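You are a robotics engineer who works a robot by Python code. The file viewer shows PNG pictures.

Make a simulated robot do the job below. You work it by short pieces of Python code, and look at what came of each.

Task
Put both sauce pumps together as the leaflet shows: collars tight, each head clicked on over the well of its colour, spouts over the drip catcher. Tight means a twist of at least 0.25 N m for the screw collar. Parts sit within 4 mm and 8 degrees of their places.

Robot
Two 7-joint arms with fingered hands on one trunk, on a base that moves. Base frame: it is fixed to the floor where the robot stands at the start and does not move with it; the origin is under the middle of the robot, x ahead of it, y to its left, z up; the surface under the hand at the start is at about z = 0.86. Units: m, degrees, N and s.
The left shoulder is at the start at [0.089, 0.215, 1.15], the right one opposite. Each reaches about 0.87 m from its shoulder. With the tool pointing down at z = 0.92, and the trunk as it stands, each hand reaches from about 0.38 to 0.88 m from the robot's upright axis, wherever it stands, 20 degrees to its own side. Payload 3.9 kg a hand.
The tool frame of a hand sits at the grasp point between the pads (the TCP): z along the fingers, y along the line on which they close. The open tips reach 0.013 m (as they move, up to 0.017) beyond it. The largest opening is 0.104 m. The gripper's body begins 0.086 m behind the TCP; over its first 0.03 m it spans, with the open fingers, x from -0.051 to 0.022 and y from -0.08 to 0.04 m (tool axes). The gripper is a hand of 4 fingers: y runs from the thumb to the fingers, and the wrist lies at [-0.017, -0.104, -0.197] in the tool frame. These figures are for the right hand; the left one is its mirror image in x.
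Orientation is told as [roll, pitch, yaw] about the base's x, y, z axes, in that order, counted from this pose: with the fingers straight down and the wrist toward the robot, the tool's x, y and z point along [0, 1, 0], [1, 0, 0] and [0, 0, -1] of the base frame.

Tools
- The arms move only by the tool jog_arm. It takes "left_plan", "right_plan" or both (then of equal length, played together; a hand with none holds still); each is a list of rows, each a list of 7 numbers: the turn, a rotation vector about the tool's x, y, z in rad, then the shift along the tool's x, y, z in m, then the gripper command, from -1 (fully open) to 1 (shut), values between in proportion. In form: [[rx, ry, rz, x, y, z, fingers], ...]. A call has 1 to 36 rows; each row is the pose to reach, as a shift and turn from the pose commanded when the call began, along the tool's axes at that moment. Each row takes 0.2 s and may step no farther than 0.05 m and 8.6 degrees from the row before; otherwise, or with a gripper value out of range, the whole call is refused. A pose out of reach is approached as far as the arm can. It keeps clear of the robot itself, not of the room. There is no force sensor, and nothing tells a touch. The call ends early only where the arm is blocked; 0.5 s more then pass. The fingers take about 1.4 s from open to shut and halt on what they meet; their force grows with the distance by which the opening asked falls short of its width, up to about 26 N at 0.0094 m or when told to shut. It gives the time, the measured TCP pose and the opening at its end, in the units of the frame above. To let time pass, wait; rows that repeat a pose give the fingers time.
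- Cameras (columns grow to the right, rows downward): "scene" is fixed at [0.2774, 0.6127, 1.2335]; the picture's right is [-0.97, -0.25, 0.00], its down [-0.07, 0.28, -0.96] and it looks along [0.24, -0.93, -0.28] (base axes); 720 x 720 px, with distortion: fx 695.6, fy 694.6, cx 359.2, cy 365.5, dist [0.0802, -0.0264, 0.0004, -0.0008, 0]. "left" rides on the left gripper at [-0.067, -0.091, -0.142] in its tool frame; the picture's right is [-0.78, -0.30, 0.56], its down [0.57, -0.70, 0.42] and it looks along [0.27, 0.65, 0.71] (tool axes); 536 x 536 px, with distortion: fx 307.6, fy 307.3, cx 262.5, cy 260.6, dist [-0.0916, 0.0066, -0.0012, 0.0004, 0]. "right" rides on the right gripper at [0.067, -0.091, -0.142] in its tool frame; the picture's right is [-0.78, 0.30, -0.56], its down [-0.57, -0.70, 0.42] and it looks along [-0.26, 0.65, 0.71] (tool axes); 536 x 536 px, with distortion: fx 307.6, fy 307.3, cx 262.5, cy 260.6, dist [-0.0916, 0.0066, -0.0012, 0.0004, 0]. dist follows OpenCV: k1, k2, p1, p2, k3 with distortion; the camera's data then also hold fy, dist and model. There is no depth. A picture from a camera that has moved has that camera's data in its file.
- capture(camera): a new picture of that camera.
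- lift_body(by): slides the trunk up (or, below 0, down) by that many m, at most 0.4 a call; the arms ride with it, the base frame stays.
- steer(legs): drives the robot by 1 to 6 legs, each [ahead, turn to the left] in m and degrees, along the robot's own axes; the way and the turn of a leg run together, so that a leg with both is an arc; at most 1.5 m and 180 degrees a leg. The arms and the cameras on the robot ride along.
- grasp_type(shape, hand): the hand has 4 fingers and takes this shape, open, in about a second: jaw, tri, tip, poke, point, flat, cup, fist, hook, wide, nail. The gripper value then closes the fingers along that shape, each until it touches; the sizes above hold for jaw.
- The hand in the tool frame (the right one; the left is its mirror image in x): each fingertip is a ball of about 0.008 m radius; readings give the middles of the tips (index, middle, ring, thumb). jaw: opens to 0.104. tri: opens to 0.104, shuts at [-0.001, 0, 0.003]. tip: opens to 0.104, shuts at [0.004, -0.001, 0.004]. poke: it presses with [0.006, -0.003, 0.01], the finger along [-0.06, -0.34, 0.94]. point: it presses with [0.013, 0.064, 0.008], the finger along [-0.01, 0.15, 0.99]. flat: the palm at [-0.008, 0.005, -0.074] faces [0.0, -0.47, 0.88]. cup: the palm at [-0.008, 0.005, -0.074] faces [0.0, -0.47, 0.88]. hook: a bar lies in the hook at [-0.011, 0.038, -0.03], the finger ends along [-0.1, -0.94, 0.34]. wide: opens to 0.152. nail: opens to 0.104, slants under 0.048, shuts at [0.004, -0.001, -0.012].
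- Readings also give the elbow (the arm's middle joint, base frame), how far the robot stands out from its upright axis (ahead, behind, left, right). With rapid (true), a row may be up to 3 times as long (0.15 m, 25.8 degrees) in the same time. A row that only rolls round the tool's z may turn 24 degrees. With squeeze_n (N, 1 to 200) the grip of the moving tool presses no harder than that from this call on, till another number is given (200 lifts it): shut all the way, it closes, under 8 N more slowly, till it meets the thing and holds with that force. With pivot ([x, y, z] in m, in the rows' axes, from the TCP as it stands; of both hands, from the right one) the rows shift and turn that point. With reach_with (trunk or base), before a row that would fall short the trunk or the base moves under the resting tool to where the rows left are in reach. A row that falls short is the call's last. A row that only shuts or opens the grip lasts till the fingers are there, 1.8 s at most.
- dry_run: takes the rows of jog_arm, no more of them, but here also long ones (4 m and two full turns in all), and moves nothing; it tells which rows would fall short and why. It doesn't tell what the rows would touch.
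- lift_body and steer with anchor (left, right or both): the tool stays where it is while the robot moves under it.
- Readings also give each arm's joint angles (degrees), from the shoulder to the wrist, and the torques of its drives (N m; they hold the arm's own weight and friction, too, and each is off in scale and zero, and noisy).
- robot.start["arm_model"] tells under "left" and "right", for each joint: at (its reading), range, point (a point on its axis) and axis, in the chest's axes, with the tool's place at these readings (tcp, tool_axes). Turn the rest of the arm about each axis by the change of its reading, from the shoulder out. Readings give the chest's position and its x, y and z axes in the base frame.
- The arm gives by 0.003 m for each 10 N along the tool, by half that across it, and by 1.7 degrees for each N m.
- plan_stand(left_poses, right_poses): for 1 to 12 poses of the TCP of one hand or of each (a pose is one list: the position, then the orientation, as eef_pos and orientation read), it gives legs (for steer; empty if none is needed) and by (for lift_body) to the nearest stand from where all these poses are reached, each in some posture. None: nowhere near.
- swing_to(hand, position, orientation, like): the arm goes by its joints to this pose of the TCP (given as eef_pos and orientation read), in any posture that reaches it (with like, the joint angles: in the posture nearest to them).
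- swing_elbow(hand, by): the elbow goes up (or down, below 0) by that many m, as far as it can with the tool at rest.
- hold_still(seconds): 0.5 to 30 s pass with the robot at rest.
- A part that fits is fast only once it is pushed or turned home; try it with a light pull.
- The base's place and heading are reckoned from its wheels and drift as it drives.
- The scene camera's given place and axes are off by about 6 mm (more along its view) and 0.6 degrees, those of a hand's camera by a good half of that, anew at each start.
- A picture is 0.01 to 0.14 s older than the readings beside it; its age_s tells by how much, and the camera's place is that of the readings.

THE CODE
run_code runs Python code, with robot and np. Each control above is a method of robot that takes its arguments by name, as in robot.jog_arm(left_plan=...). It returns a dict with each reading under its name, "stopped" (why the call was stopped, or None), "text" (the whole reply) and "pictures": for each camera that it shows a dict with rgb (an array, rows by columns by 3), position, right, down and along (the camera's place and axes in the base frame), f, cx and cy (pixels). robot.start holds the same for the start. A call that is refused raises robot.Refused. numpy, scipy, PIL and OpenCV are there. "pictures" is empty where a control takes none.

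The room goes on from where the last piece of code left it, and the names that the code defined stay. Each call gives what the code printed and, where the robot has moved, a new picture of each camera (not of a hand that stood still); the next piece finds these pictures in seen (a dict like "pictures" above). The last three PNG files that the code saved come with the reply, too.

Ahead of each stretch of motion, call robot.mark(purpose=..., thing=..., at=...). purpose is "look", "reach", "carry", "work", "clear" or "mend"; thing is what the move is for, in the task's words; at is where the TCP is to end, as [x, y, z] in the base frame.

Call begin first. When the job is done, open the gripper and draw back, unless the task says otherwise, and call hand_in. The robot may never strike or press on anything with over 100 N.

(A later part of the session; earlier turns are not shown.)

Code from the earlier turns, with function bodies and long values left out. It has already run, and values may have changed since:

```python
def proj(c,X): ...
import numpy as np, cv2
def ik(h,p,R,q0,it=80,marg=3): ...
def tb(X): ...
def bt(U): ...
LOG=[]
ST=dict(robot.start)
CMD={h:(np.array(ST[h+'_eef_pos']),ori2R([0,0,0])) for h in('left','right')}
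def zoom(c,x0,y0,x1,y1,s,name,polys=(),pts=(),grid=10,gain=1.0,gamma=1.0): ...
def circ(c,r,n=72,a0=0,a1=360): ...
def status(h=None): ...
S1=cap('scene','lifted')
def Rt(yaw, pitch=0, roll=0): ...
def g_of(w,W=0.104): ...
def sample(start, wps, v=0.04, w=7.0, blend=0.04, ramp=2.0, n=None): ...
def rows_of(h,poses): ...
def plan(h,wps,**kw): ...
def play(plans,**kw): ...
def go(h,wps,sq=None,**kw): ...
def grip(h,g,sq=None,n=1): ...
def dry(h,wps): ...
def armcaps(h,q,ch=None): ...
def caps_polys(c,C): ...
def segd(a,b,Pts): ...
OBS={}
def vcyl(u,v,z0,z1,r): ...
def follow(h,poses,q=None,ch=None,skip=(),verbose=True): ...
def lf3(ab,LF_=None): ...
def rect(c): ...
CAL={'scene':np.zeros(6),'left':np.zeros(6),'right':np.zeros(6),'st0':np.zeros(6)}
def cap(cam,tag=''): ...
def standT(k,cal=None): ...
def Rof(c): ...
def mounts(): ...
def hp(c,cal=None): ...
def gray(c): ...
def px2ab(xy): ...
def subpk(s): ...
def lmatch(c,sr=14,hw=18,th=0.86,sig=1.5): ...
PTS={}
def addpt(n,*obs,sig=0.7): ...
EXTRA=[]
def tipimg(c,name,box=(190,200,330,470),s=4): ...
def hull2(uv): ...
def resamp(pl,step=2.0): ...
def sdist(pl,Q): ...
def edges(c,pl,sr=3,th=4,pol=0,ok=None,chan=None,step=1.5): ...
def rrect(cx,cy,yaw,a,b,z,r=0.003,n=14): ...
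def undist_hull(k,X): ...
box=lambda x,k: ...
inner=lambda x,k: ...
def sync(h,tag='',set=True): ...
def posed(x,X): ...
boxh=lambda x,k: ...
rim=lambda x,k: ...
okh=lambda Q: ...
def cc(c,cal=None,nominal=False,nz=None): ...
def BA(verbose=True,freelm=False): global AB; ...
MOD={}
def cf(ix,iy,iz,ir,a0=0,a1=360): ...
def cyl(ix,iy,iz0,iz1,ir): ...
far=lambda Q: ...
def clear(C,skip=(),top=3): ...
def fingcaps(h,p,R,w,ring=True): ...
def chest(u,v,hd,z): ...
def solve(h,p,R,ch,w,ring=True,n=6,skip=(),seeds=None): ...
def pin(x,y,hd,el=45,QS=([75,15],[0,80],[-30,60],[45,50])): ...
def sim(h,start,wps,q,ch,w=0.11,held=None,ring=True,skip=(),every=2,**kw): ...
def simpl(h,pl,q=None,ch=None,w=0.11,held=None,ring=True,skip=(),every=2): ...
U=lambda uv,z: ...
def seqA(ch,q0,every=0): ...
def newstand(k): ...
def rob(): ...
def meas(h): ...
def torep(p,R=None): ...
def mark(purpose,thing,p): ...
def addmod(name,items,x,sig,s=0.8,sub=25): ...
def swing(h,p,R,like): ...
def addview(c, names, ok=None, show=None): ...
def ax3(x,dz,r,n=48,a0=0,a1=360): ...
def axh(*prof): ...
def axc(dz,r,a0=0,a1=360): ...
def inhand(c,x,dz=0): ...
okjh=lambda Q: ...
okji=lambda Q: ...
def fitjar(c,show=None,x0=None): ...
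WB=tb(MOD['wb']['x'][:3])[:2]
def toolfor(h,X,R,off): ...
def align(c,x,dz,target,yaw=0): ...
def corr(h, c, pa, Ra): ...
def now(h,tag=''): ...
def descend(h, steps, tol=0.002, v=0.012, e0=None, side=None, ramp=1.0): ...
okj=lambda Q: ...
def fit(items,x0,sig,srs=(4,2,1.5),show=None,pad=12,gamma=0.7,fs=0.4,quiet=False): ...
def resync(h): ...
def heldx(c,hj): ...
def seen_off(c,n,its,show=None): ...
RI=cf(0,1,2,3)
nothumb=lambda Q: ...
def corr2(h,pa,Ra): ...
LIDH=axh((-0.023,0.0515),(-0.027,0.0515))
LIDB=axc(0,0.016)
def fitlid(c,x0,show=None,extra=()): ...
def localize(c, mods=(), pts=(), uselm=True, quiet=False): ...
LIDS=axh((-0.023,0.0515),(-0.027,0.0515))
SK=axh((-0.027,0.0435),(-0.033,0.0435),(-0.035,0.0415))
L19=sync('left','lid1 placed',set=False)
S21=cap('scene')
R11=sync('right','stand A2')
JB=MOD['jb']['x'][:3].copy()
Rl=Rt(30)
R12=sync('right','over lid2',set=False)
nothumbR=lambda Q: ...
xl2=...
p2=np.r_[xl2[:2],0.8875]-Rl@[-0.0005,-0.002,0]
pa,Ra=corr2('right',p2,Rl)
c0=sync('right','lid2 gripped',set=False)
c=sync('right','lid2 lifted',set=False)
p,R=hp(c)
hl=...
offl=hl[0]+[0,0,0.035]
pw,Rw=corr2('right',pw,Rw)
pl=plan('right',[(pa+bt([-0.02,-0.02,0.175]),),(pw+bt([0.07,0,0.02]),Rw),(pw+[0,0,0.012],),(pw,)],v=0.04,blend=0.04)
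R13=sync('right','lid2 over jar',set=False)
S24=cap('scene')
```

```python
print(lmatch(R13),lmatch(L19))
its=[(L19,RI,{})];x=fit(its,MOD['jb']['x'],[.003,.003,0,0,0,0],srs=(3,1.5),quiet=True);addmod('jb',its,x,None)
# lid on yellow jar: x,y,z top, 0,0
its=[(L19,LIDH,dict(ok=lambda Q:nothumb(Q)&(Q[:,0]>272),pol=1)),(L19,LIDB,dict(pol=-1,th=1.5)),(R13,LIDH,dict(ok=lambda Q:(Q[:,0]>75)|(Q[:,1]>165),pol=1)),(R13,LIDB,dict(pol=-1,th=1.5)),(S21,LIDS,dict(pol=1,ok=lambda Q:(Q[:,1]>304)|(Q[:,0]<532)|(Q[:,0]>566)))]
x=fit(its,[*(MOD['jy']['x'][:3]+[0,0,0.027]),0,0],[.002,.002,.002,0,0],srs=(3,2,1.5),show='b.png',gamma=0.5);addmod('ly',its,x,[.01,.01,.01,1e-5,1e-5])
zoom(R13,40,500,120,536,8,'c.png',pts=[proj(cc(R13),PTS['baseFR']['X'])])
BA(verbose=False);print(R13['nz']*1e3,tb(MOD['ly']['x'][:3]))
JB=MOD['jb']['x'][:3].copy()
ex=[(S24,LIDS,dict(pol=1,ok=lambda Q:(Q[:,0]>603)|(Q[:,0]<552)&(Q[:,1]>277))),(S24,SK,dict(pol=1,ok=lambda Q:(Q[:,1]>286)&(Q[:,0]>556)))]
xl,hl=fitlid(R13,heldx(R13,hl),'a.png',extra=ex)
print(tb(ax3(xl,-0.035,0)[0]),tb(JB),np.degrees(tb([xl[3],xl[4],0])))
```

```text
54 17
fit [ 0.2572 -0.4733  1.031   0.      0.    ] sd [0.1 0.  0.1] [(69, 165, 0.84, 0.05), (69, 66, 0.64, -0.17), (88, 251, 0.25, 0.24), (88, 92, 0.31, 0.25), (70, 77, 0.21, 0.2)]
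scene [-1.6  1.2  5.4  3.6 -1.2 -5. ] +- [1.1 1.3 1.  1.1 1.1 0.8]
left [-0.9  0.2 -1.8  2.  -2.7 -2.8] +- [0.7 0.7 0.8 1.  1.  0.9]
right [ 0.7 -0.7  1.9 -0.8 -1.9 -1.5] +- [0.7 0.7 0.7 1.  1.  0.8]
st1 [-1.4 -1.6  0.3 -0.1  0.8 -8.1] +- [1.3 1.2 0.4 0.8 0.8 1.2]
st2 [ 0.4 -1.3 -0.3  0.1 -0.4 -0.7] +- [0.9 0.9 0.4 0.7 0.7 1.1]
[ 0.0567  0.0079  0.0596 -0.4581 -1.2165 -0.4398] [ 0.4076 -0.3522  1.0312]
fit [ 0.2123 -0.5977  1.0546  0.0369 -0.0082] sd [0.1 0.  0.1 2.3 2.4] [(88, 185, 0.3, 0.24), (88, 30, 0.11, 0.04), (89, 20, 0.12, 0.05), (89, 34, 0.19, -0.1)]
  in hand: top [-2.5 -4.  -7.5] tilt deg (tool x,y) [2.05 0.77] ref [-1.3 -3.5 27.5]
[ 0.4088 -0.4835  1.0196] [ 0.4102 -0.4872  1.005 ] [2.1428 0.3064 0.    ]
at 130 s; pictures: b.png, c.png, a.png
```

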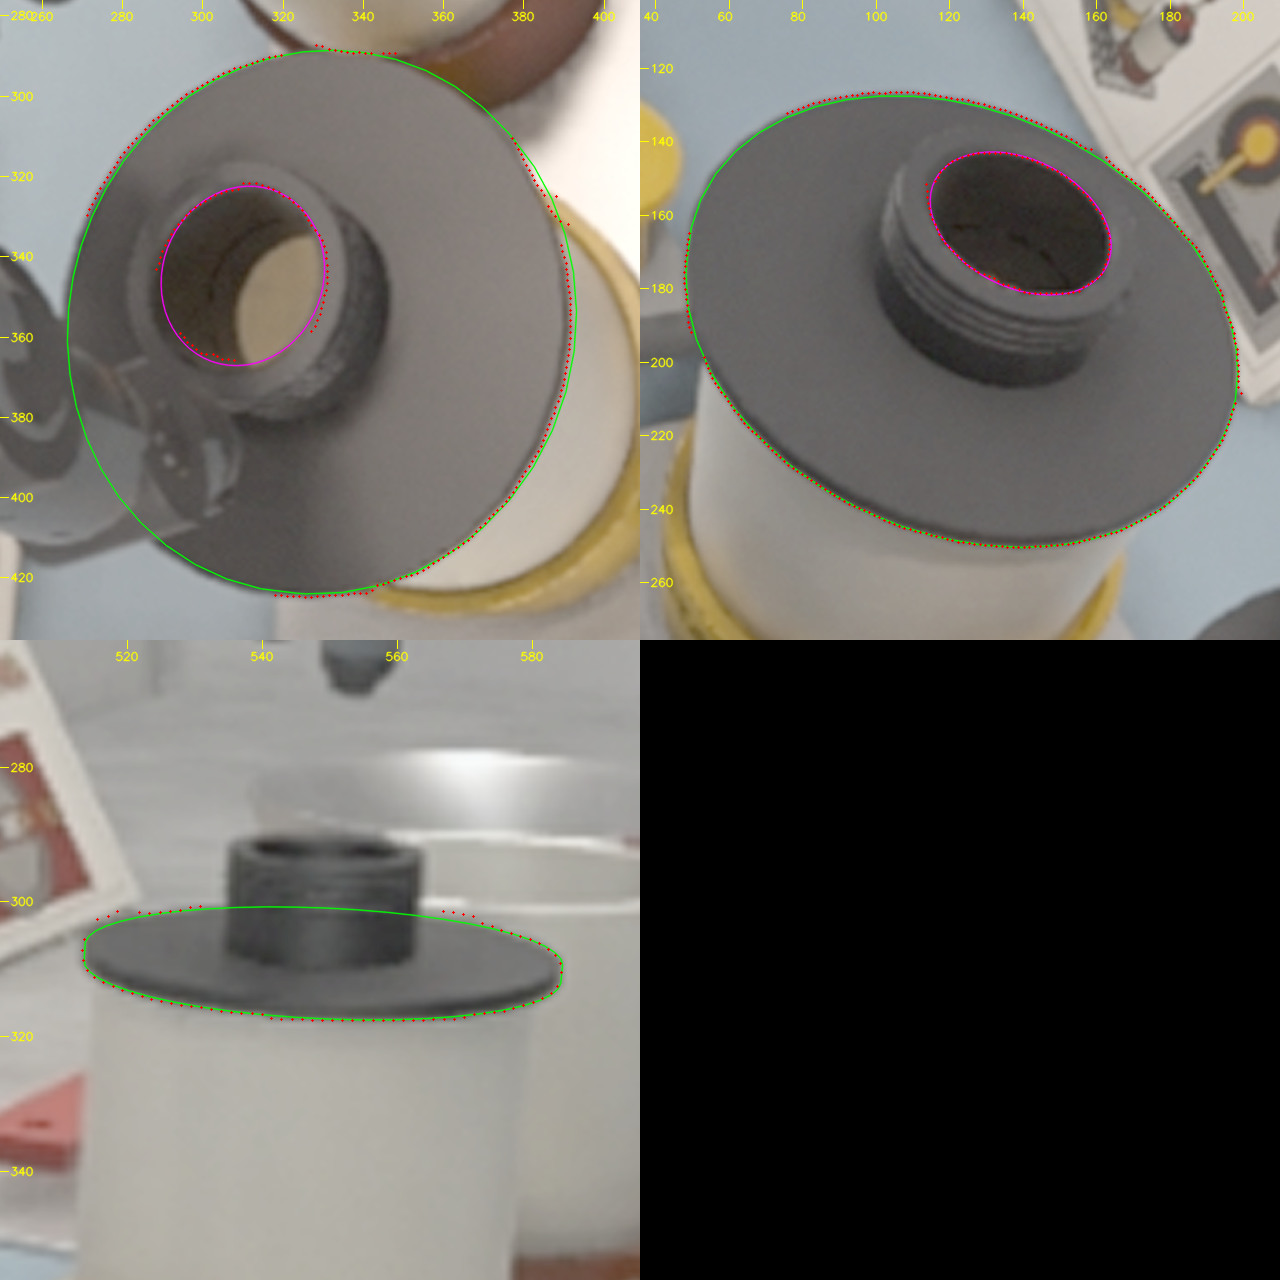

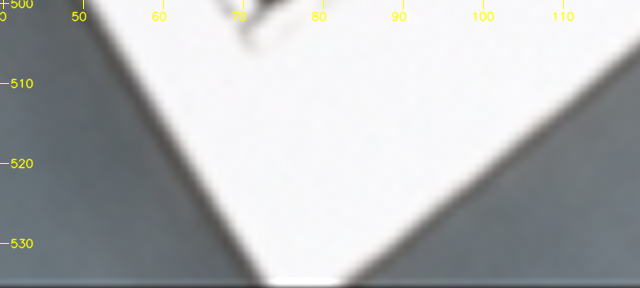

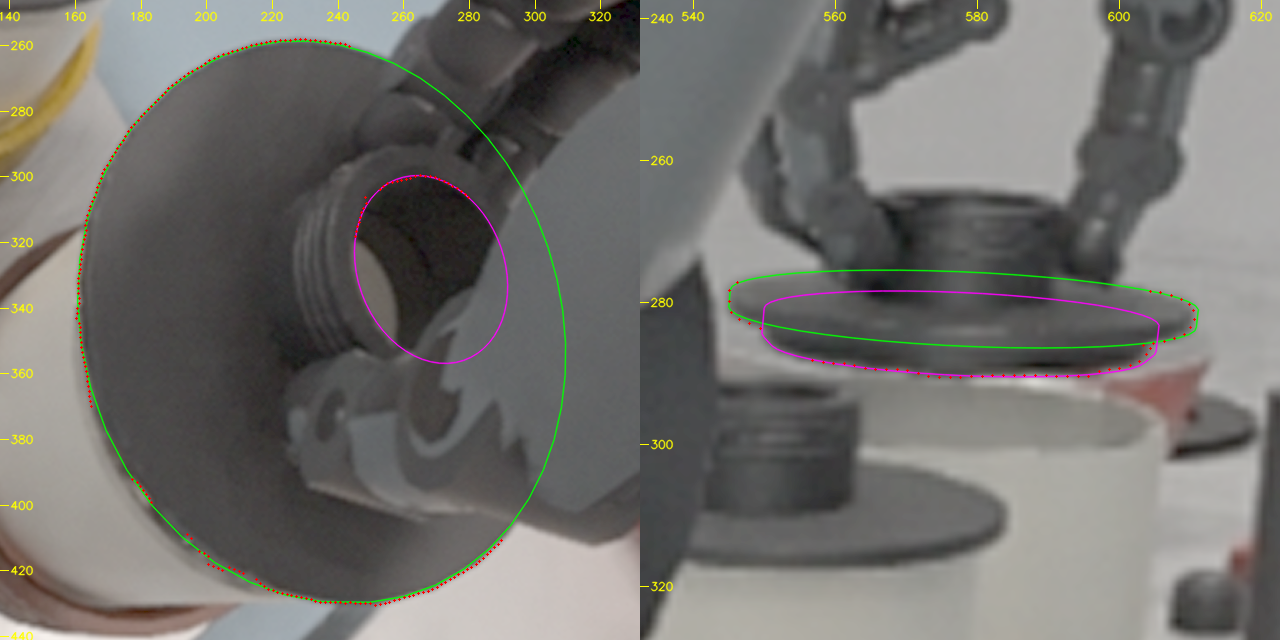

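```python
xx=xl.copy();xx[3:]*=0.8
pa,Ra=corr('right',R13,*align(R13,np.r_[ax3(xl,-0.035,0)[0],xx[3:]],0,JB+[0,0,0.005]))
e0=hp(R13)[0]-CMD['right'][0]
go('right',[(pa,Ra)],v=0.005,ramp=1)
ok,c=descend('right',[0.009,0.0065],e0=e0,v=0.006)
S25=cap('scene');zoom(S25,520,245,630,335,10,'b.png',gamma=0.6)
```

```text
#90 z 1.0275 lag mm [ 1.  -1.  -0.9] w 0.0326 tq [-2.56, 4.84, 4.84, 6.32, -0.52, 0.6, -0.02]
  #91 z 1.0236 lag mm [ 0.8 -0.7  1.7] w 0.0326 tq [-4.07, 4.59, 3.38, 5.9, -0.42, 0.17, -0.05]
at 133 s; pictures: scene, right, b.png
```

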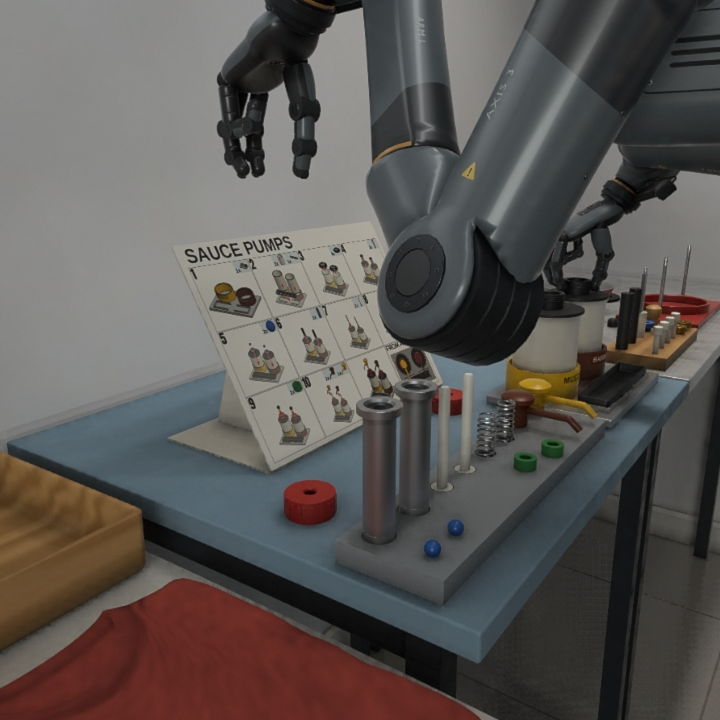

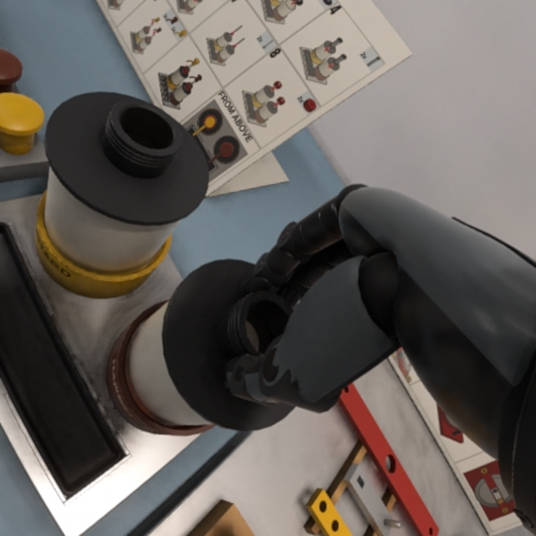

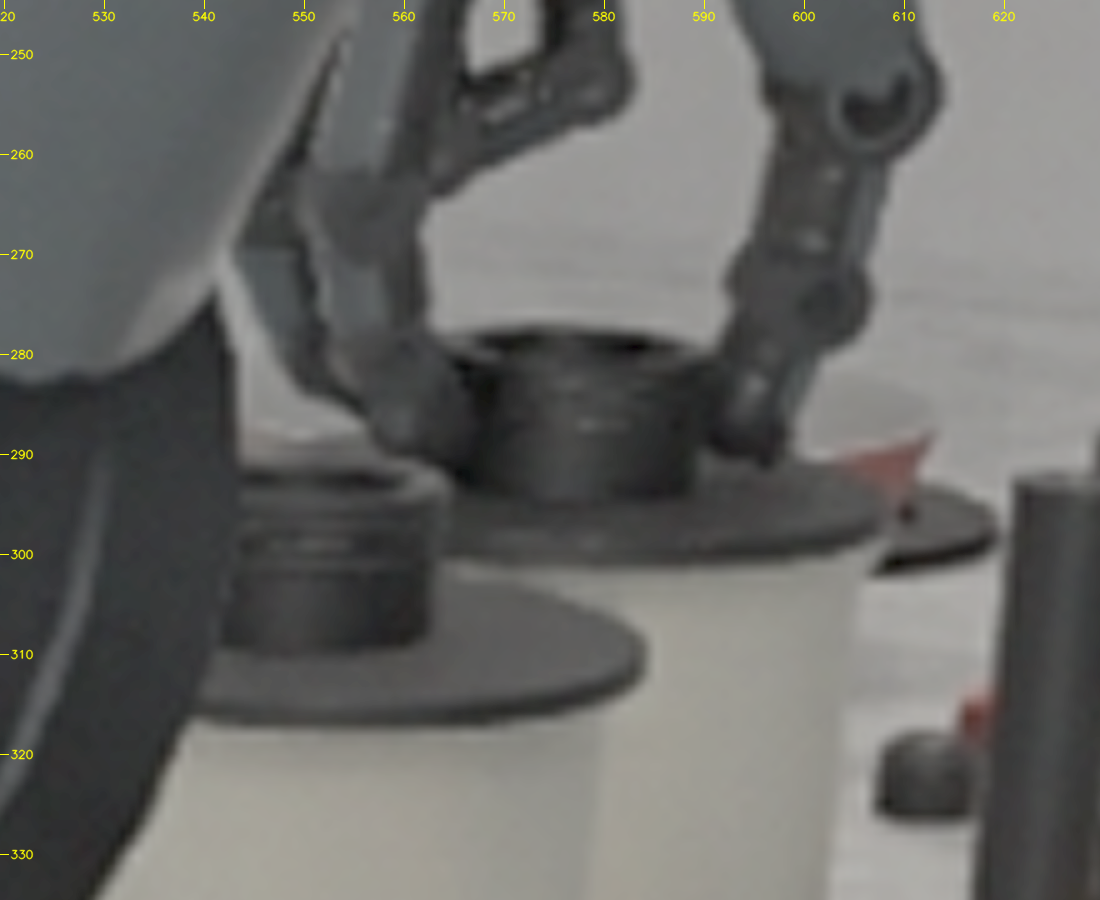

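```python
mark('clear','lid on the brown jar',U([0.45,-0.47],1.1))
cp,cR=CMD['right']
play({'right':[(cp+[0,0,0.002],cR,g_of(0.062))]*3})
go('right',[(cp+[0,0,0.04],),(U([0.47,-0.47],1.1),)],v=0.03,blend=0.02)
R14=sync('right','lids placed',set=False);S26=cap('scene');print(lmatch(R14))
OBS['lidB']=np.vstack([vcyl(*WB,1.005,1.01,0.052),vcyl(*WB,1.01,1.033,0.021)])
def runseq(h,ch,q,seq,verbose=True):
    last=None;em=0
    for n,u,v,z,yaw in seq:
        tgt=(bt([u,v,z]),Rt(yaw));ee=0
        for p,R,_ in ([(*tgt,0)] if last is None else sample((*last,0),[(*tgt,0)])):q,e=ik(h,ch[1].T@(p-ch[0]),ch[1].T@R,q);ee=max(ee,e)
        last=tgt;em=max(em,ee);C=armcaps(h,q,ch)
        if verbose:print('  ',n,np.round(q),round(ee,4),np.round(tb(C[1][1]),2))
    return em
seq=[('start',0.3,-0.45,1.1,30),('mid',0.42,-0.15,1.15,25),('tube1',0.371,0.172,1.08,30),('tube1',0.371,0.172,1.0,30),('up',0.371,0.172,1.08,30),('mid',0.44,-0.1,1.2,25),('B hi',0.41,-0.487,1.2,20),('B',0.41,-0.487,1.03,20),('B hi',0.41,-0.487,1.1,20),('mid',0.42,-0.1,1.1,20),('ball',0.312,0.173,0.9,25),('mid',0.42,-0.1,1.15,20),('Y hi',0.41,-0.352,1.2,20),('Y',0.41,-0.352,1.03,20),('Y+',0.41,-0.352,1.03,90),('Y-',0.41,-0.352,1.03,-30),('B-',0.41,-0.487,1.03,-30),('B+',0.41,-0.487,1.03,90),('mid',0.42,-0.2,1.1,20),('ring',0.3125,-0.08,0.9,10),('head',0.37,-0.23,0.93,30),('collarR',0.508,-0.229,0.88,10),('collarL',0.48,0.14,0.88,30)]
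for stB in[(-0.11,-0.114,8,1.403),(-0.15,-0.12,8,1.403),(-0.13,-0.117,8,1.36)]:
    print(stB);runseq('right',chest(*stB),np.array(ST['right_joint angles']),seq)
```

```text
right #93 true [ 0.2731 -0.6034  1.0999] tb [ 0.468  -0.4688  1.0999] ori [-1.57  0.69  9.45] err [-1.5  1.9 -0.1] [-0.03  0.03 -0.06] w 0.0632
59
(-0.11, -0.114, 8, 1.403)
   start [-32.  33.  25. 140.  58. -77. -17.] 0.0002 [-0.12 -0.5   1.2 ]
   mid [ 12.  -9. -15. 122.  -6. -98.  -2.] 0.0002 [ 0.07 -0.26  1.13]
   tube1 [ 31. -20. -45.  75. -13. -78.  37.] 0.0001 [ 0.11 -0.18  1.18]
   tube1 [ 28. -18. -49.  66. -14. -66.  42.] 0.0001 [ 0.1  -0.19  1.17]
   up [ 31. -20. -45.  75. -12. -78.  37.] 0.0001 [ 0.11 -0.18  1.18]
   mid [  25.   -3.  -20.  116.    0. -103.   12.] 0.0001 [ 0.13 -0.27  1.15]
   B hi [  15.   18.   35.  123.   34. -112.  -22.] 0.0002 [ 0.11 -0.41  1.15]
   B [  1.   7.  31. 113.  29. -87. -35.] 0.0001 [ 0.03 -0.37  1.12]
   B hi [  5.  11.  32. 119.  30. -97. -29.] 0.0001 [ 0.05 -0.38  1.13]
   mid [  6. -15. -21. 113. -17. -86.   5.] 0.0002 [ 0.03 -0.23  1.13]
   ball [ 19. -20. -56.  54. -26. -56.  59.] 0.0002 [ 0.06 -0.19  1.16]
   mid [ 16.  -0. -26. 118.  -5. -97.  18.] 0.0002 [ 0.09 -0.29  1.13]
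   Y hi [  12.   12.   13.  133.   23. -109.   -6.] 0.0002 [ 0.09 -0.37  1.13]
   Y [ -6.   5.   7. 121.  17. -80. -16.] 0.0001 [-0.01 -0.36  1.11]
   Y+ [   8.   27.    8.  102.   65. -103.  -69.] 0.0001 [ 0.08 -0.45  1.15]
   Y- [ -5. -12.   0. 116. -31. -78.  29.] 0.0001 [-0.01 -0.27  1.12]
   B- [ -2.  -1.  18. 115. -11. -77.  18.] 0.0002 [ 0.01 -0.33  1.11]
   B+ [   9.   39.   16.   87.   74. -106.  -83.] 0.0001 [ 0.09 -0.5   1.19]
   mid [  4.   8. -17. 124.   4. -89.  10.] 0.0 [ 0.04 -0.35  1.12]
   ring [-17.  -1. -40.  99. -33. -57.  40.] 0.0 [-0.07 -0.31  1.12]
   head [-11.  26. -25. 114.  13. -55.   8.] 0.0 [-0.03 -0.44  1.14]
   collarR [ 10.  12. -20.  78.   1. -49.  24.] 0.0 [ 0.08 -0.36  1.13]
   collarL [  68.  -19. -144.   20.   84.  -20.   72.] 0.0042 [ 0.18 -0.15  1.26]
(-0.15, -0.12, 8, 1.403)
   start [-25.  38.  21. 134.  57. -76. -14.] 0.0 [-0.12 -0.52  1.19]
   mid [ 24.  28. -28. 119.  23. -88.  29.] 0.0002 [ 0.11 -0.42  1.18]
   tube1 [ 48.  -8. -55.  71.   8. -74.  50.] 0.0001 [ 0.15 -0.21  1.22]
   tube1 [ 45.  -9. -60.  61.   6. -63.  53.] 0.0001 [ 0.13 -0.21  1.21]
   up [ 48.  -8. -55.  71.   8. -74.  50.] 0.0 [ 0.15 -0.21  1.22]
   mid [ 36.  21. -29. 112.  23. -94.  31.] 0.0001 [ 0.16 -0.37  1.2 ]
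   B hi [  5.  42.  23. 118.  53. -93.  -5.] 0.0002 [ 0.03 -0.52  1.2 ]
   B [ -5.  31.  14. 107.  43. -72. -16.] 0.0001 [-0.02 -0.49  1.16]
   B hi [ -2.  35.  18. 113.  46. -81. -11.] 0.0001 [-0.01 -0.5   1.17]
   mid [ 20.  12. -31. 109.   5. -86.  28.] 0.0002 [ 0.09 -0.35  1.14]
   ball [ 30. -19. -59.  46. -16. -53.  62.] 0.0002 [ 0.06 -0.18  1.18]
   mid [ 24.   9. -27. 112.   5. -93.  26.] 0.0001 [ 0.1  -0.33  1.15]
   Y hi [  13.   24.    8.  127.   31. -102.    3.] 0.0001 [ 0.07 -0.43  1.15]
   Y [ -2.  18.   1. 115.  23. -75.  -5.] 0.0001 [-0.02 -0.42  1.13]
   Y+ [ 15.  36.  -0.  93.  73. -95. -68.] 0.0001 [ 0.08 -0.48  1.19]
   Y- [  1.   2.  -5. 109. -22. -82.  41.] 0.0001 [-0.02 -0.34  1.11]
   B- [ -0.  12.  11. 108.  -6. -77.  30.] 0.0001 [-0.01 -0.39  1.12]
   B+ [ 16.  46.   6.  77.  80. -99. -84.] 0.0001 [ 0.08 -0.52  1.22]
   mid [ 12.  18. -19. 117.  12. -85.  18.] 0.0 [ 0.05 -0.4   1.14]
   ring [ -4.   5. -43.  95. -25. -60.  47.] 0.0002 [-0.05 -0.34  1.11]
   head [ -2.  33. -31. 108.  18. -53.  16.] 0.0001 [-0.01 -0.47  1.15]
   collarR [ 20.  17. -27.  69.   7. -46.  30.] 0.0001 [ 0.09 -0.38  1.15]
   collarL [  73.  -15. -144.   27.   84.  -16.   80.] 0.0319 [ 0.17 -0.16  1.28]
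(-0.13, -0.117, 8, 1.36)
   start [-27.  39.  29. 140.  63. -81. -11.] 0.0 [-0.11 -0.53  1.16]
   mid [  22.    2.  -16.  121.    5. -103.    9.] 0.0002 [ 0.1 -0.3  1.1]
   tube1 [ 38. -20. -42.  75.  -8. -82.  36.] 0.0001 [ 0.11 -0.17  1.16]
   tube1 [ 34. -18. -46.  68. -10. -71.  40.] 0.0001 [ 0.1  -0.18  1.14]
   up [ 38. -20. -42.  75.  -8. -82.  36.] 0.0001 [ 0.11 -0.17  1.16]
   mid [  34.   -2.  -16.  113.    3. -107.   12.] 0.0001 [ 0.15 -0.26  1.13]
   B hi [  17.   28.   31.  121.   42. -112.  -13.] 0.0002 [ 0.1  -0.45  1.13]
   B [  2.  17.  26. 114.  34. -89. -25.] 0.0001 [ 0.02 -0.42  1.09]
   B hi [  7.  21.  28. 118.  37. -98. -20.] 0.0001 [ 0.05 -0.43  1.1 ]
   mid [ 18.  -1. -24. 114.  -4. -94.  17.] 0.0002 [ 0.08 -0.29  1.09]
   ball [ 22. -20. -54.  59. -23. -62.  53.] 0.0002 [ 0.05 -0.19  1.12]
   mid [  24.   -3.  -22.  115.   -4. -102.   16.] 0.0002 [ 0.11 -0.27  1.11]
   Y hi [  18.   21.   12.  131.   31. -112.    2.] 0.0001 [ 0.11 -0.41  1.12]
   Y [ -2.  14.   5. 123.  22. -84.  -7.] 0.0001 [ 0.   -0.4   1.08]
   Y+ [  13.   32.    7.  102.   71. -104.  -64.] 0.0001 [ 0.09 -0.46  1.13]
   Y- [  1.   1.  -4. 117. -23. -89.  37.] 0.0001 [ 0.   -0.33  1.07]
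   B- [ -0.  10.  14. 116.  -6. -85.  26.] 0.0001 [ 0.01 -0.38  1.08]
   B+ [  13.   43.   15.   87.   78. -107.  -79.] 0.0001 [ 0.09 -0.51  1.17]
   mid [ 13.  17. -17. 124.  12. -93.  18.] 0.0 [ 0.08 -0.39  1.09]
   ring [ -6.   8. -45. 105. -25. -68.  46.] 0.0 [-0.04 -0.35  1.07]
   head [ -5.  34. -27. 118.  18. -59.  16.] 0.0001 [-0.01 -0.48  1.11]
   collarR [ 15.  20. -26.  83.   7. -54.  30.] 0.0 [ 0.09 -0.39  1.1 ]
   collarL [ 64. -17. -90.  17.  47. -31.  52.] 0.0002 [ 0.16 -0.15  1.22]
at 135 s; pictures: scene, right
```

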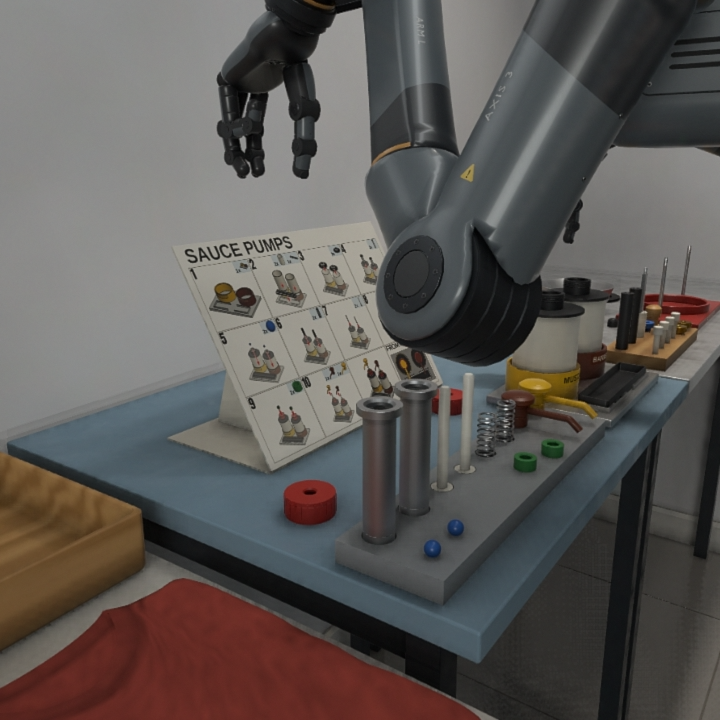

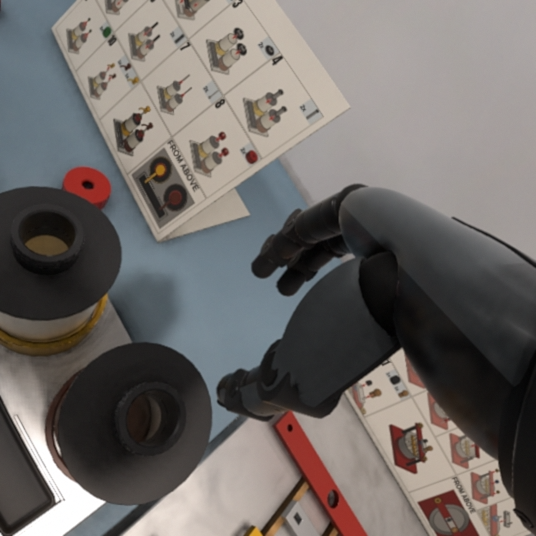

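```python
print(OBS.keys());print(CAL);print(MOD)
status()
from PIL import Image
for cam in ['scene','left','right']:
    c=cap(cam,'ctx');Image.fromarray(c['rgb']).save(f'cur_{cam}.png');print(cam,c['i'])
```

```text
dict_keys(['leaflet', 'tube1', 'tube2', 'pist1', 'pist2', 'springs', 'heads', 'wells', 'strut', 'jarB', 'jarY', 'lidY', 'lidB'])
{'scene': array([-0.0016,  0.0012,  0.0054,  0.0036, -0.0012, -0.005 ]), 'left': array([-0.0009,  0.0002, -0.0018,  0.002 , -0.0027, -0.0028]), 'right': array([ 0.0007, -0.0007,  0.0019, -0.0008, -0.0019, -0.0015]), 'st0': array([0., 0., 0., 0., 0., 0.]), 'st1': array([-0.0014, -0.0016,  0.0003, -0.0001,  0.0008, -0.0081]), 'st2': array([ 0.0004, -0.0013, -0.0003,  0.0001, -0.0004, -0.0007])}
{'wy': {'x': array([ 0.2601, -0.4746,  0.92  ,  0.0548,  0.049 ,  0.9185]), 'mu': array([ 0.2594, -0.4739,  0.9191,  0.0549,  0.049 ,  0.9176]), 'sig': array([0.01, 0.01, 0.01, 0.01, 0.01, 0.01])}, 'wb': {'x': array([ 0.2117, -0.6007,  0.9192,  0.0546,  0.0491,  0.9196]), 'mu': array([ 0.2105, -0.5993,  0.9193,  0.0545,  0.0487,  0.9198]), 'sig': array([0.01 , 0.01 , 0.001, 0.001, 0.001, 0.001])}, 'jy': {'x': array([ 0.2585, -0.4737,  1.0053,  0.0447,  0.0479,  0.874 ]), 'mu': array([ 0.2589, -0.4735,  1.0055,  0.0447,  0.0478,  0.874 ]), 'sig': array([0.01  , 0.01  , 0.01  , 0.001 , 0.001 , 0.0001])}, 'jb': {'x': array([ 0.2126, -0.6004,  1.005 ,  0.0446,  0.0478,  0.874 ]), 'mu': array([ 0.2117, -0.599 ,  1.0057,  0.0443,  0.0478,  0.874 ]), 'sig': array([0.01  , 0.01  , 0.01  , 0.001 , 0.001 , 0.0001])}, 'ly': {'x': array([ 0.2576, -0.4731,  1.0312, -0.    , -0.    ]), 'mu': array([ 0.2572, -0.4733,  1.031 ,  0.    ,  0.    ]), 'sig': array([0.01, 0.01, 0.01, 0.  , 0.  ])}}
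left p [ 0.5513 -0.102   1.221 ] tb [0.5519 0.0984 1.221 ] ori [0.0, 0.1, -26.8] w 0.0593 err mm [ 1.8  2.9 -1.4] deg [ 0.   -0.08  0.5 ]
   q [15.3, 17.3, -24.3, 143.8, 11.9, -113.1, 26.9] elb [0.267 0.232 1.139] tq [9.71, 0.65, 3.36, 5.43, -0.91, 0.8, 0.12]
right p [ 0.2744 -0.6051  1.1008] tb [ 0.4697 -0.4699  1.1008] ori [-1.5, 0.7, 9.3] w 0.0632 err mm [-0.2  0.2  0.8] deg [ 0.05  0.03 -0.26]
   q [-43.9, 26.2, 38.7, 142.8, 68.0, -78.0, -30.7] elb [ 0.056 -0.438  1.216] tq [-0.81, 5.86, 5.21, 5.65, -0.52, 0.56, 0.08]
   t 135.2 stopped None chest [0.0967, -0.1193, 1.4019] [0.0954, -0.1189, -12.6]
scene 95
left 96
right 97
at 135 s; pictures: cur_scene.png, cur_left.png, cur_right.png
```

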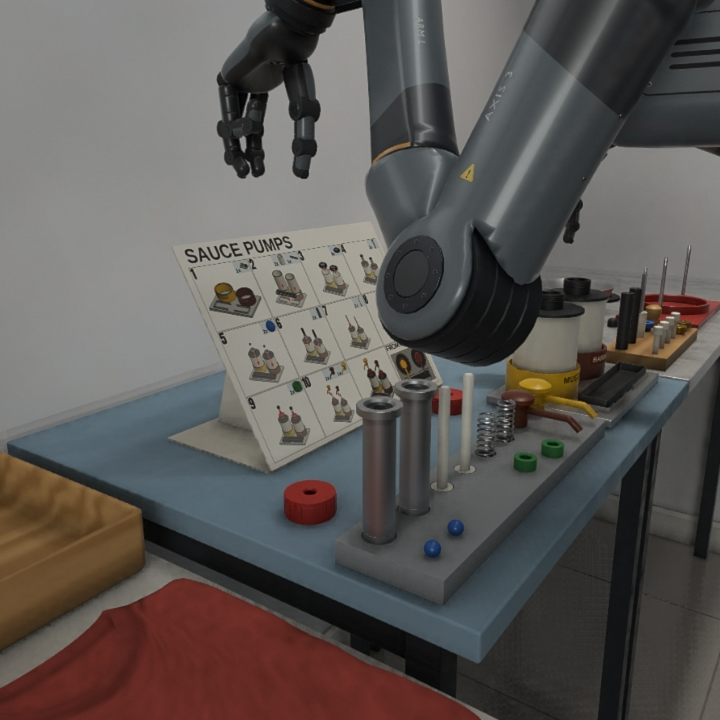

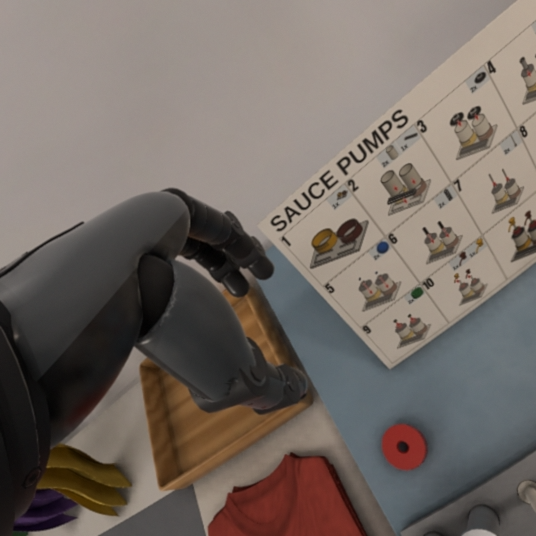

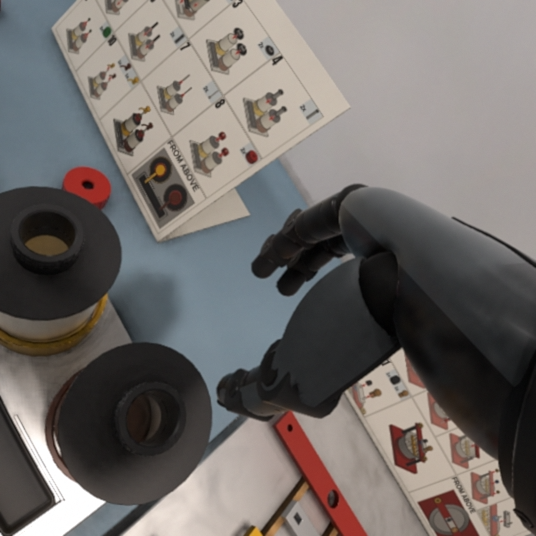

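```python
print(list(PTS.keys()))
for c in LOG:
    if c['cam']!='scene':
        p,R=hp(c);print(c['i'],c['cam'],c['tag'],c.get('stand'),np.round(tb(p),3),len(c.get('lm',[])),end=' | ')
```

```text
['collarL', 'collarR', 'tube1', 'tube2', 'ball1', 'ball2', 'p1top', 'p2top', 'p1base', 'p2base', 'trayBL', 'trayFL', 'baseBL', 'seatFL', 'seatFR', 'baseFR', 'baseFL']
1 left start st0 [0.48  0.115 1.196] 50 | 2 right start st0 [ 0.524 -0.303  1.105] 73 | 4 left lifted st0 [0.48  0.115 1.416] 53 | 5 right lifted st0 [ 0.524 -0.303  1.104] 73 | 6 right over catcher st0 [ 0.478 -0.049  0.99 ] 41 | 8 right at catcher st0 [ 0.479 -0.051  0.875] 16 | 10 right catcher gripped st0 [ 0.478 -0.052  0.876] 0 | 11 right catcher lifted st0 [ 0.479 -0.051  0.974] 40 | 13 right over seat st0 [ 0.321 -0.428  0.95 ] 6 | 15 right catcher above ridge st0 [ 0.322 -0.42   0.901] 0 | 16 right catcher down st0 [ 0.322 -0.422  0.89 ] 0 | 18 right after catcher st0 [ 0.36  -0.428  1.021] 20 | 20 left stand A st1 [ 0.52  -0.388  1.475] 60 | 21 right stand A st1 [ 0.017 -0.629  1.082] 0 | 23 left swing st1 [ 0.659 -0.248  1.24 ] 38 | 24 left over jar2 st1 [ 0.85  -0.242  1.033] 0 | 25 left jar2 gripped st1 [ 0.851 -0.241  0.977] 0 | 26 left jar2 lifted st1 [ 0.851 -0.241  1.027] 0 | 27 left jar2 over well st1 [ 0.406 -0.489  1.058] 0 | 29 left jar2 in mouth st1 [ 0.407 -0.494  1.035] 0 | 30 left jar2 above rim st1 [ 0.411 -0.491  1.042] 0 | 32 left jar2 in mouth st1 [ 0.406 -0.491  1.031] 0 | 33 left  st1 [ 0.406 -0.491  1.031] 0 | 34 left descend st1 [ 0.407 -0.489  1.011] 0 | 35 left descend st1 [ 0.407 -0.491  0.993] 0 | 36 left over jar1 st1 [0.869 0.124 1.032] 0 | 38 left jar1 lifted st1 [0.866 0.131 1.037] 0 | 40 left jar1 lifted again st1 [0.866 0.131 1.037] 0 | 41 left  st1 [0.866 0.131 1.037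] 0 | 42 left jar1 over well st1 [ 0.405 -0.354  1.051] 19 | 44 left jar1 above rim st1 [ 0.406 -0.357  1.047] 16 | 45 left  st1 [ 0.405 -0.356  1.046] 0 | 46 left descend st1 [ 0.407 -0.357  1.033] 0 | 47 left descend st1 [ 0.404 -0.357  1.012] 0 | 48 left descend st1 [ 0.404 -0.357  0.995] 0 | 49 left jars placed st1 [ 0.439 -0.329  1.112] 22 | 51 left  st1 [ 0.44  -0.329  1.112] 0 | 52 left over lid1 st1 [ 0.861 -0.002  0.946] 0 | 54 left  st1 [ 0.861 -0.002  0.946] 0 | 55 left at lid1 st1 [0.863 0.003 0.892] 0 | 56 left lid1 lifted st1 [0.864 0.002 0.952] 0 | 58 left  st1 [0.864 0.002 0.952] 0 | 59 left lid1 over jar st1 [ 0.408 -0.357  1.05 ] 14 | 61 left descend st1 [ 0.409 -0.355  1.034] 0 | 62 left descend st1 [ 0.41  -0.355  1.028] 0 | 64 left descend st1 [ 0.408 -0.355  1.029] 0 | 66 left descend st1 [ 0.407 -0.355  1.033] 0 | 68 left descend st1 [ 0.409 -0.355  1.028] 0 | 69 left lid1 placed st1 [ 0.41  -0.354  1.087] 17 | 71 left  st1 [ 0.41  -0.355  1.086] 0 | 72 left over lid2 st1 [ 0.655 -0.434  0.948] 0 | 73 left  st1 [ 0.655 -0.434  0.948] 0 | 74 left  st1 [ 0.656 -0.438  0.891] 0 | 75 left  st1 [ 0.656 -0.438  0.891] 0 | 76 left lid2 over jar st1 [ 0.414 -0.493  1.045] 0 | 78 left  st1 [ 0.414 -0.493  1.045] 0 | 79 left stand A2 st2 [0.551 0.099 1.222] 71 | 80 right stand A2 st2 [ 0.386 -0.577  1.081] 0 | 82 right  st2 [ 0.386 -0.577  1.081] 0 | 83 right over lid2 st2 [ 0.764 -0.424  0.948] 0 | 84 right  st2 [ 0.764 -0.424  0.948] 0 | 85 right lid2 gripped st2 [ 0.765 -0.421  0.888] 0 | 86 right lid2 lifted st2 [ 0.765 -0.421  0.918] 0 | 87 right  st2 [ 0.765 -0.421  0.918] 0 | 88 right lid2 over jar st2 [ 0.411 -0.481  1.047] 54 | 90 right descend st2 [ 0.413 -0.484  1.028] 0 | 91 right descend st2 [ 0.413 -0.483  1.023] 0 | 93 right lids placed st2 [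 0.468 -0.469  1.1  ] 59 | 96 left ctx st2 [0.551 0.099 1.223] 0 | 97 right ctx st2 [ 0.468 -0.469  1.1  ] 0 |
at 135 s; pictures: none, as the robot has not moved
```

```python
a=zoom(S1,340,350,620,610,4,'z1.png',grid=20)
imgs=[LOG[i]['rgb'] for i in (1,2,6,13)]
Image.fromarray(np.vstack([np.hstack(imgs[:2]),np.hstack(imgs[2:])])).save('z2.png')
a=zoom(LOG[88],0,0,400,400,3,'z3.png',grid=0)
```

```text
at 135 s; pictures: z1.png, z2.png, z3.png
```

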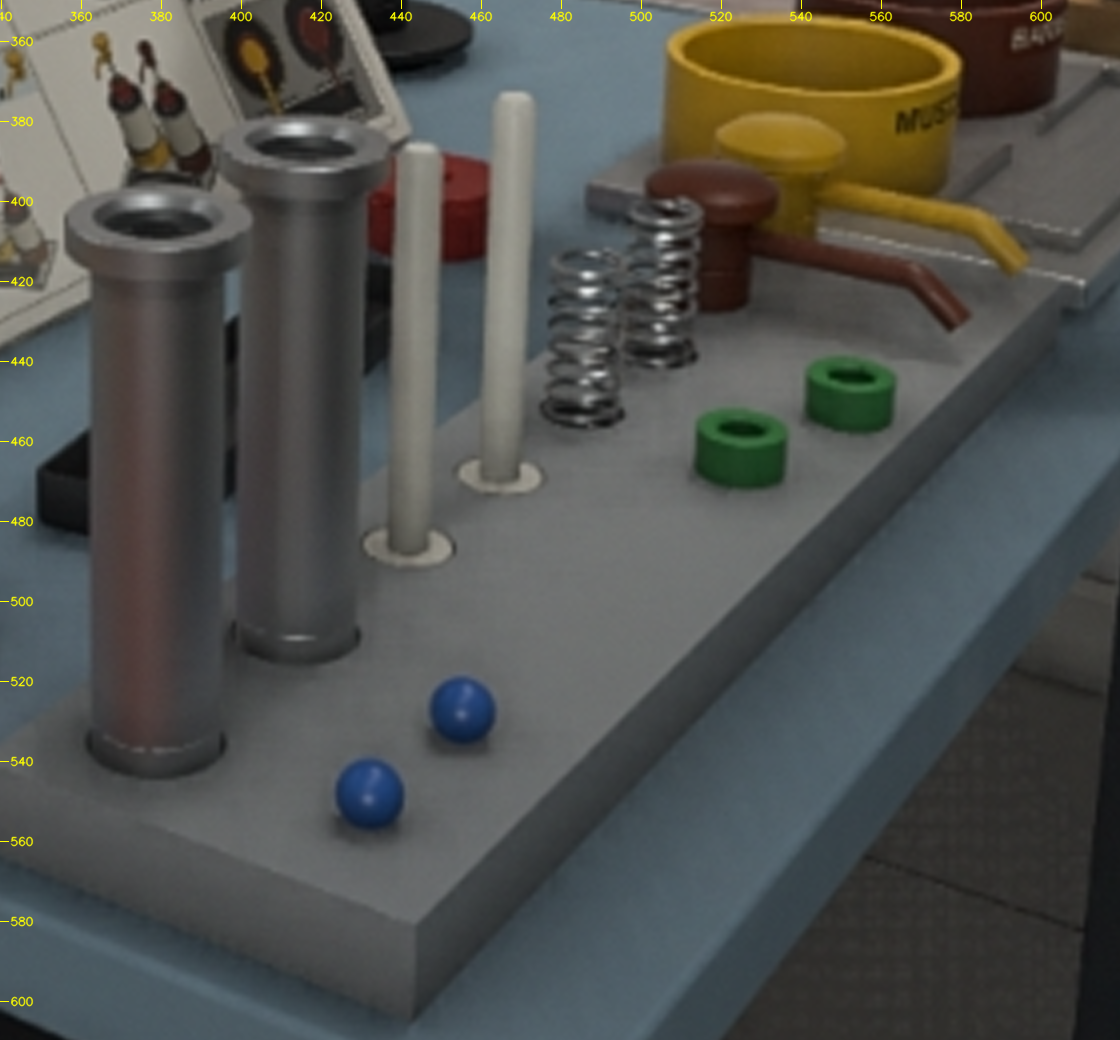

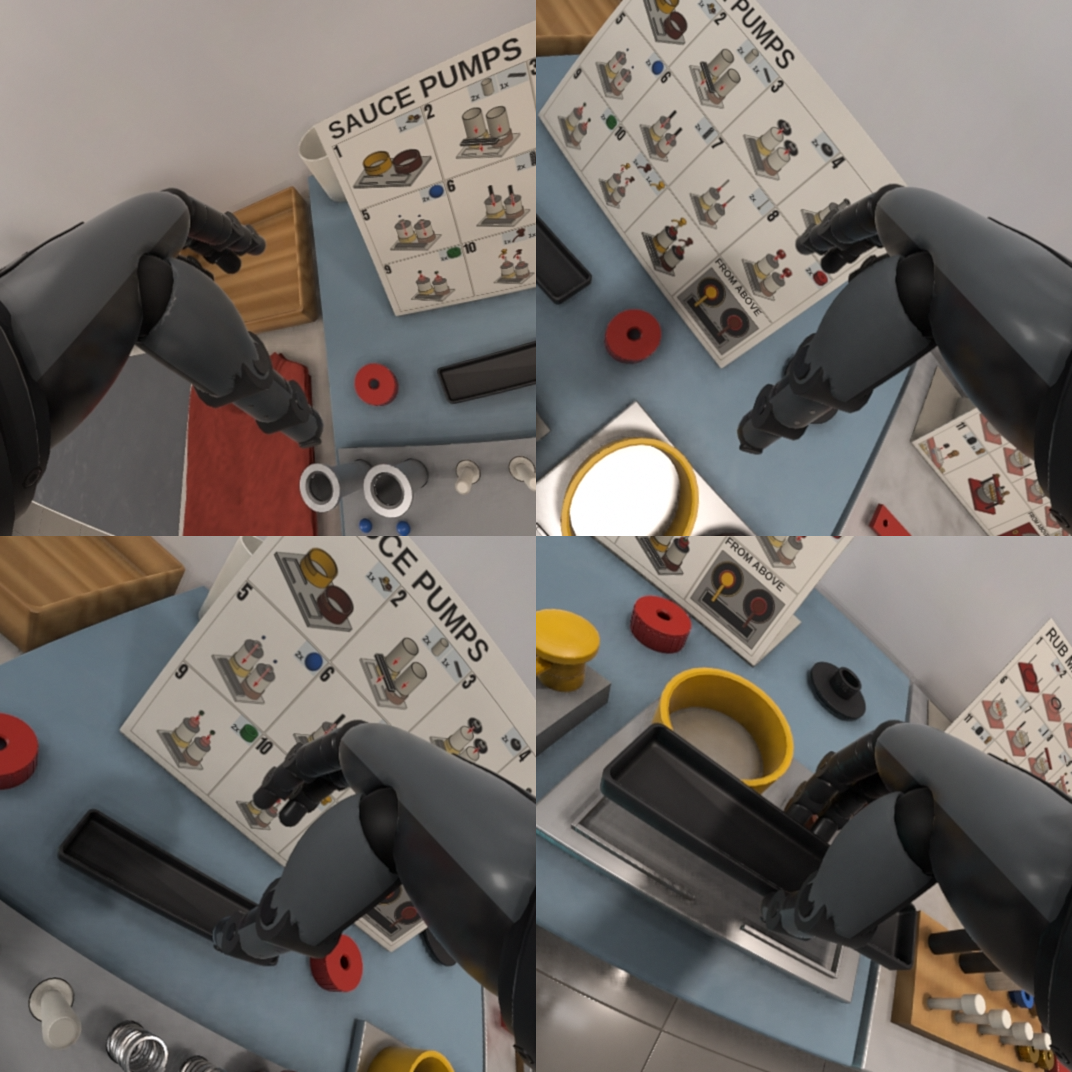

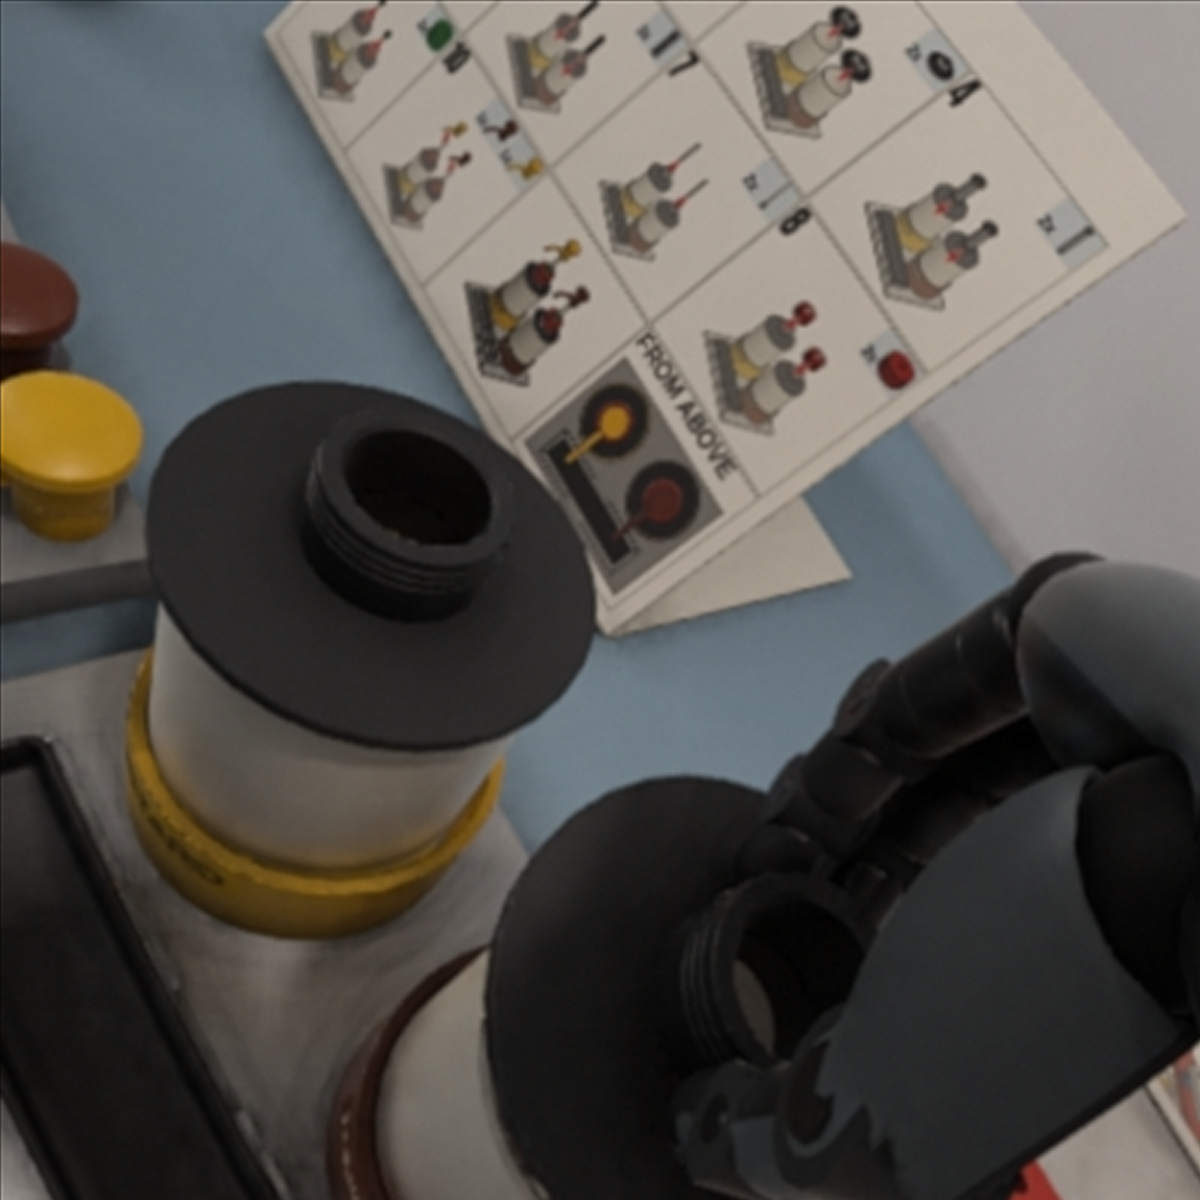

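```python
print([ (e['c']['i'],e['m']) for e in EXTRA if e['m'] in('ly','jb')])
print(R14['i'],S26['i'])
c97=LOG[97];lmatch(c97);print(len(c97['lm']))
x0=np.r_[bt([0.410,-0.487,1.031]),0,0]
k=cc(R14)
a=zoom(R14,0,170,260,520,3,'z1.png',polys=[LIDH(x0,k),LIDB(x0,k),LIDH(MOD['ly']['x'],k),LIDB(MOD['ly']['x'],k)],gamma=0.5,grid=20)
k=cc(S26)
a=zoom(S26,490,250,650,410,6,'z2.png',polys=[LIDH(x0,k),axh((0,0.021),(-0.023,0.021))(x0,k),LIDH(MOD['ly']['x'],k),axh((0,0.021),(-0.023,0.021))(MOD['ly']['x'],k)],gamma=0.5,grid=20)
```

```text
[(49, 'jb'), (42, 'jb'), (44, 'jb'), (48, 'jb'), (37, 'jb'), (37, 'jb'), (80, 'jb'), (80, 'jb'), (69, 'jb'), (69, 'ly'), (69, 'ly'), (88, 'ly'), (88, 'ly'), (70, 'ly')]
93 94
59
at 135 s; pictures: z1.png, z2.png
```

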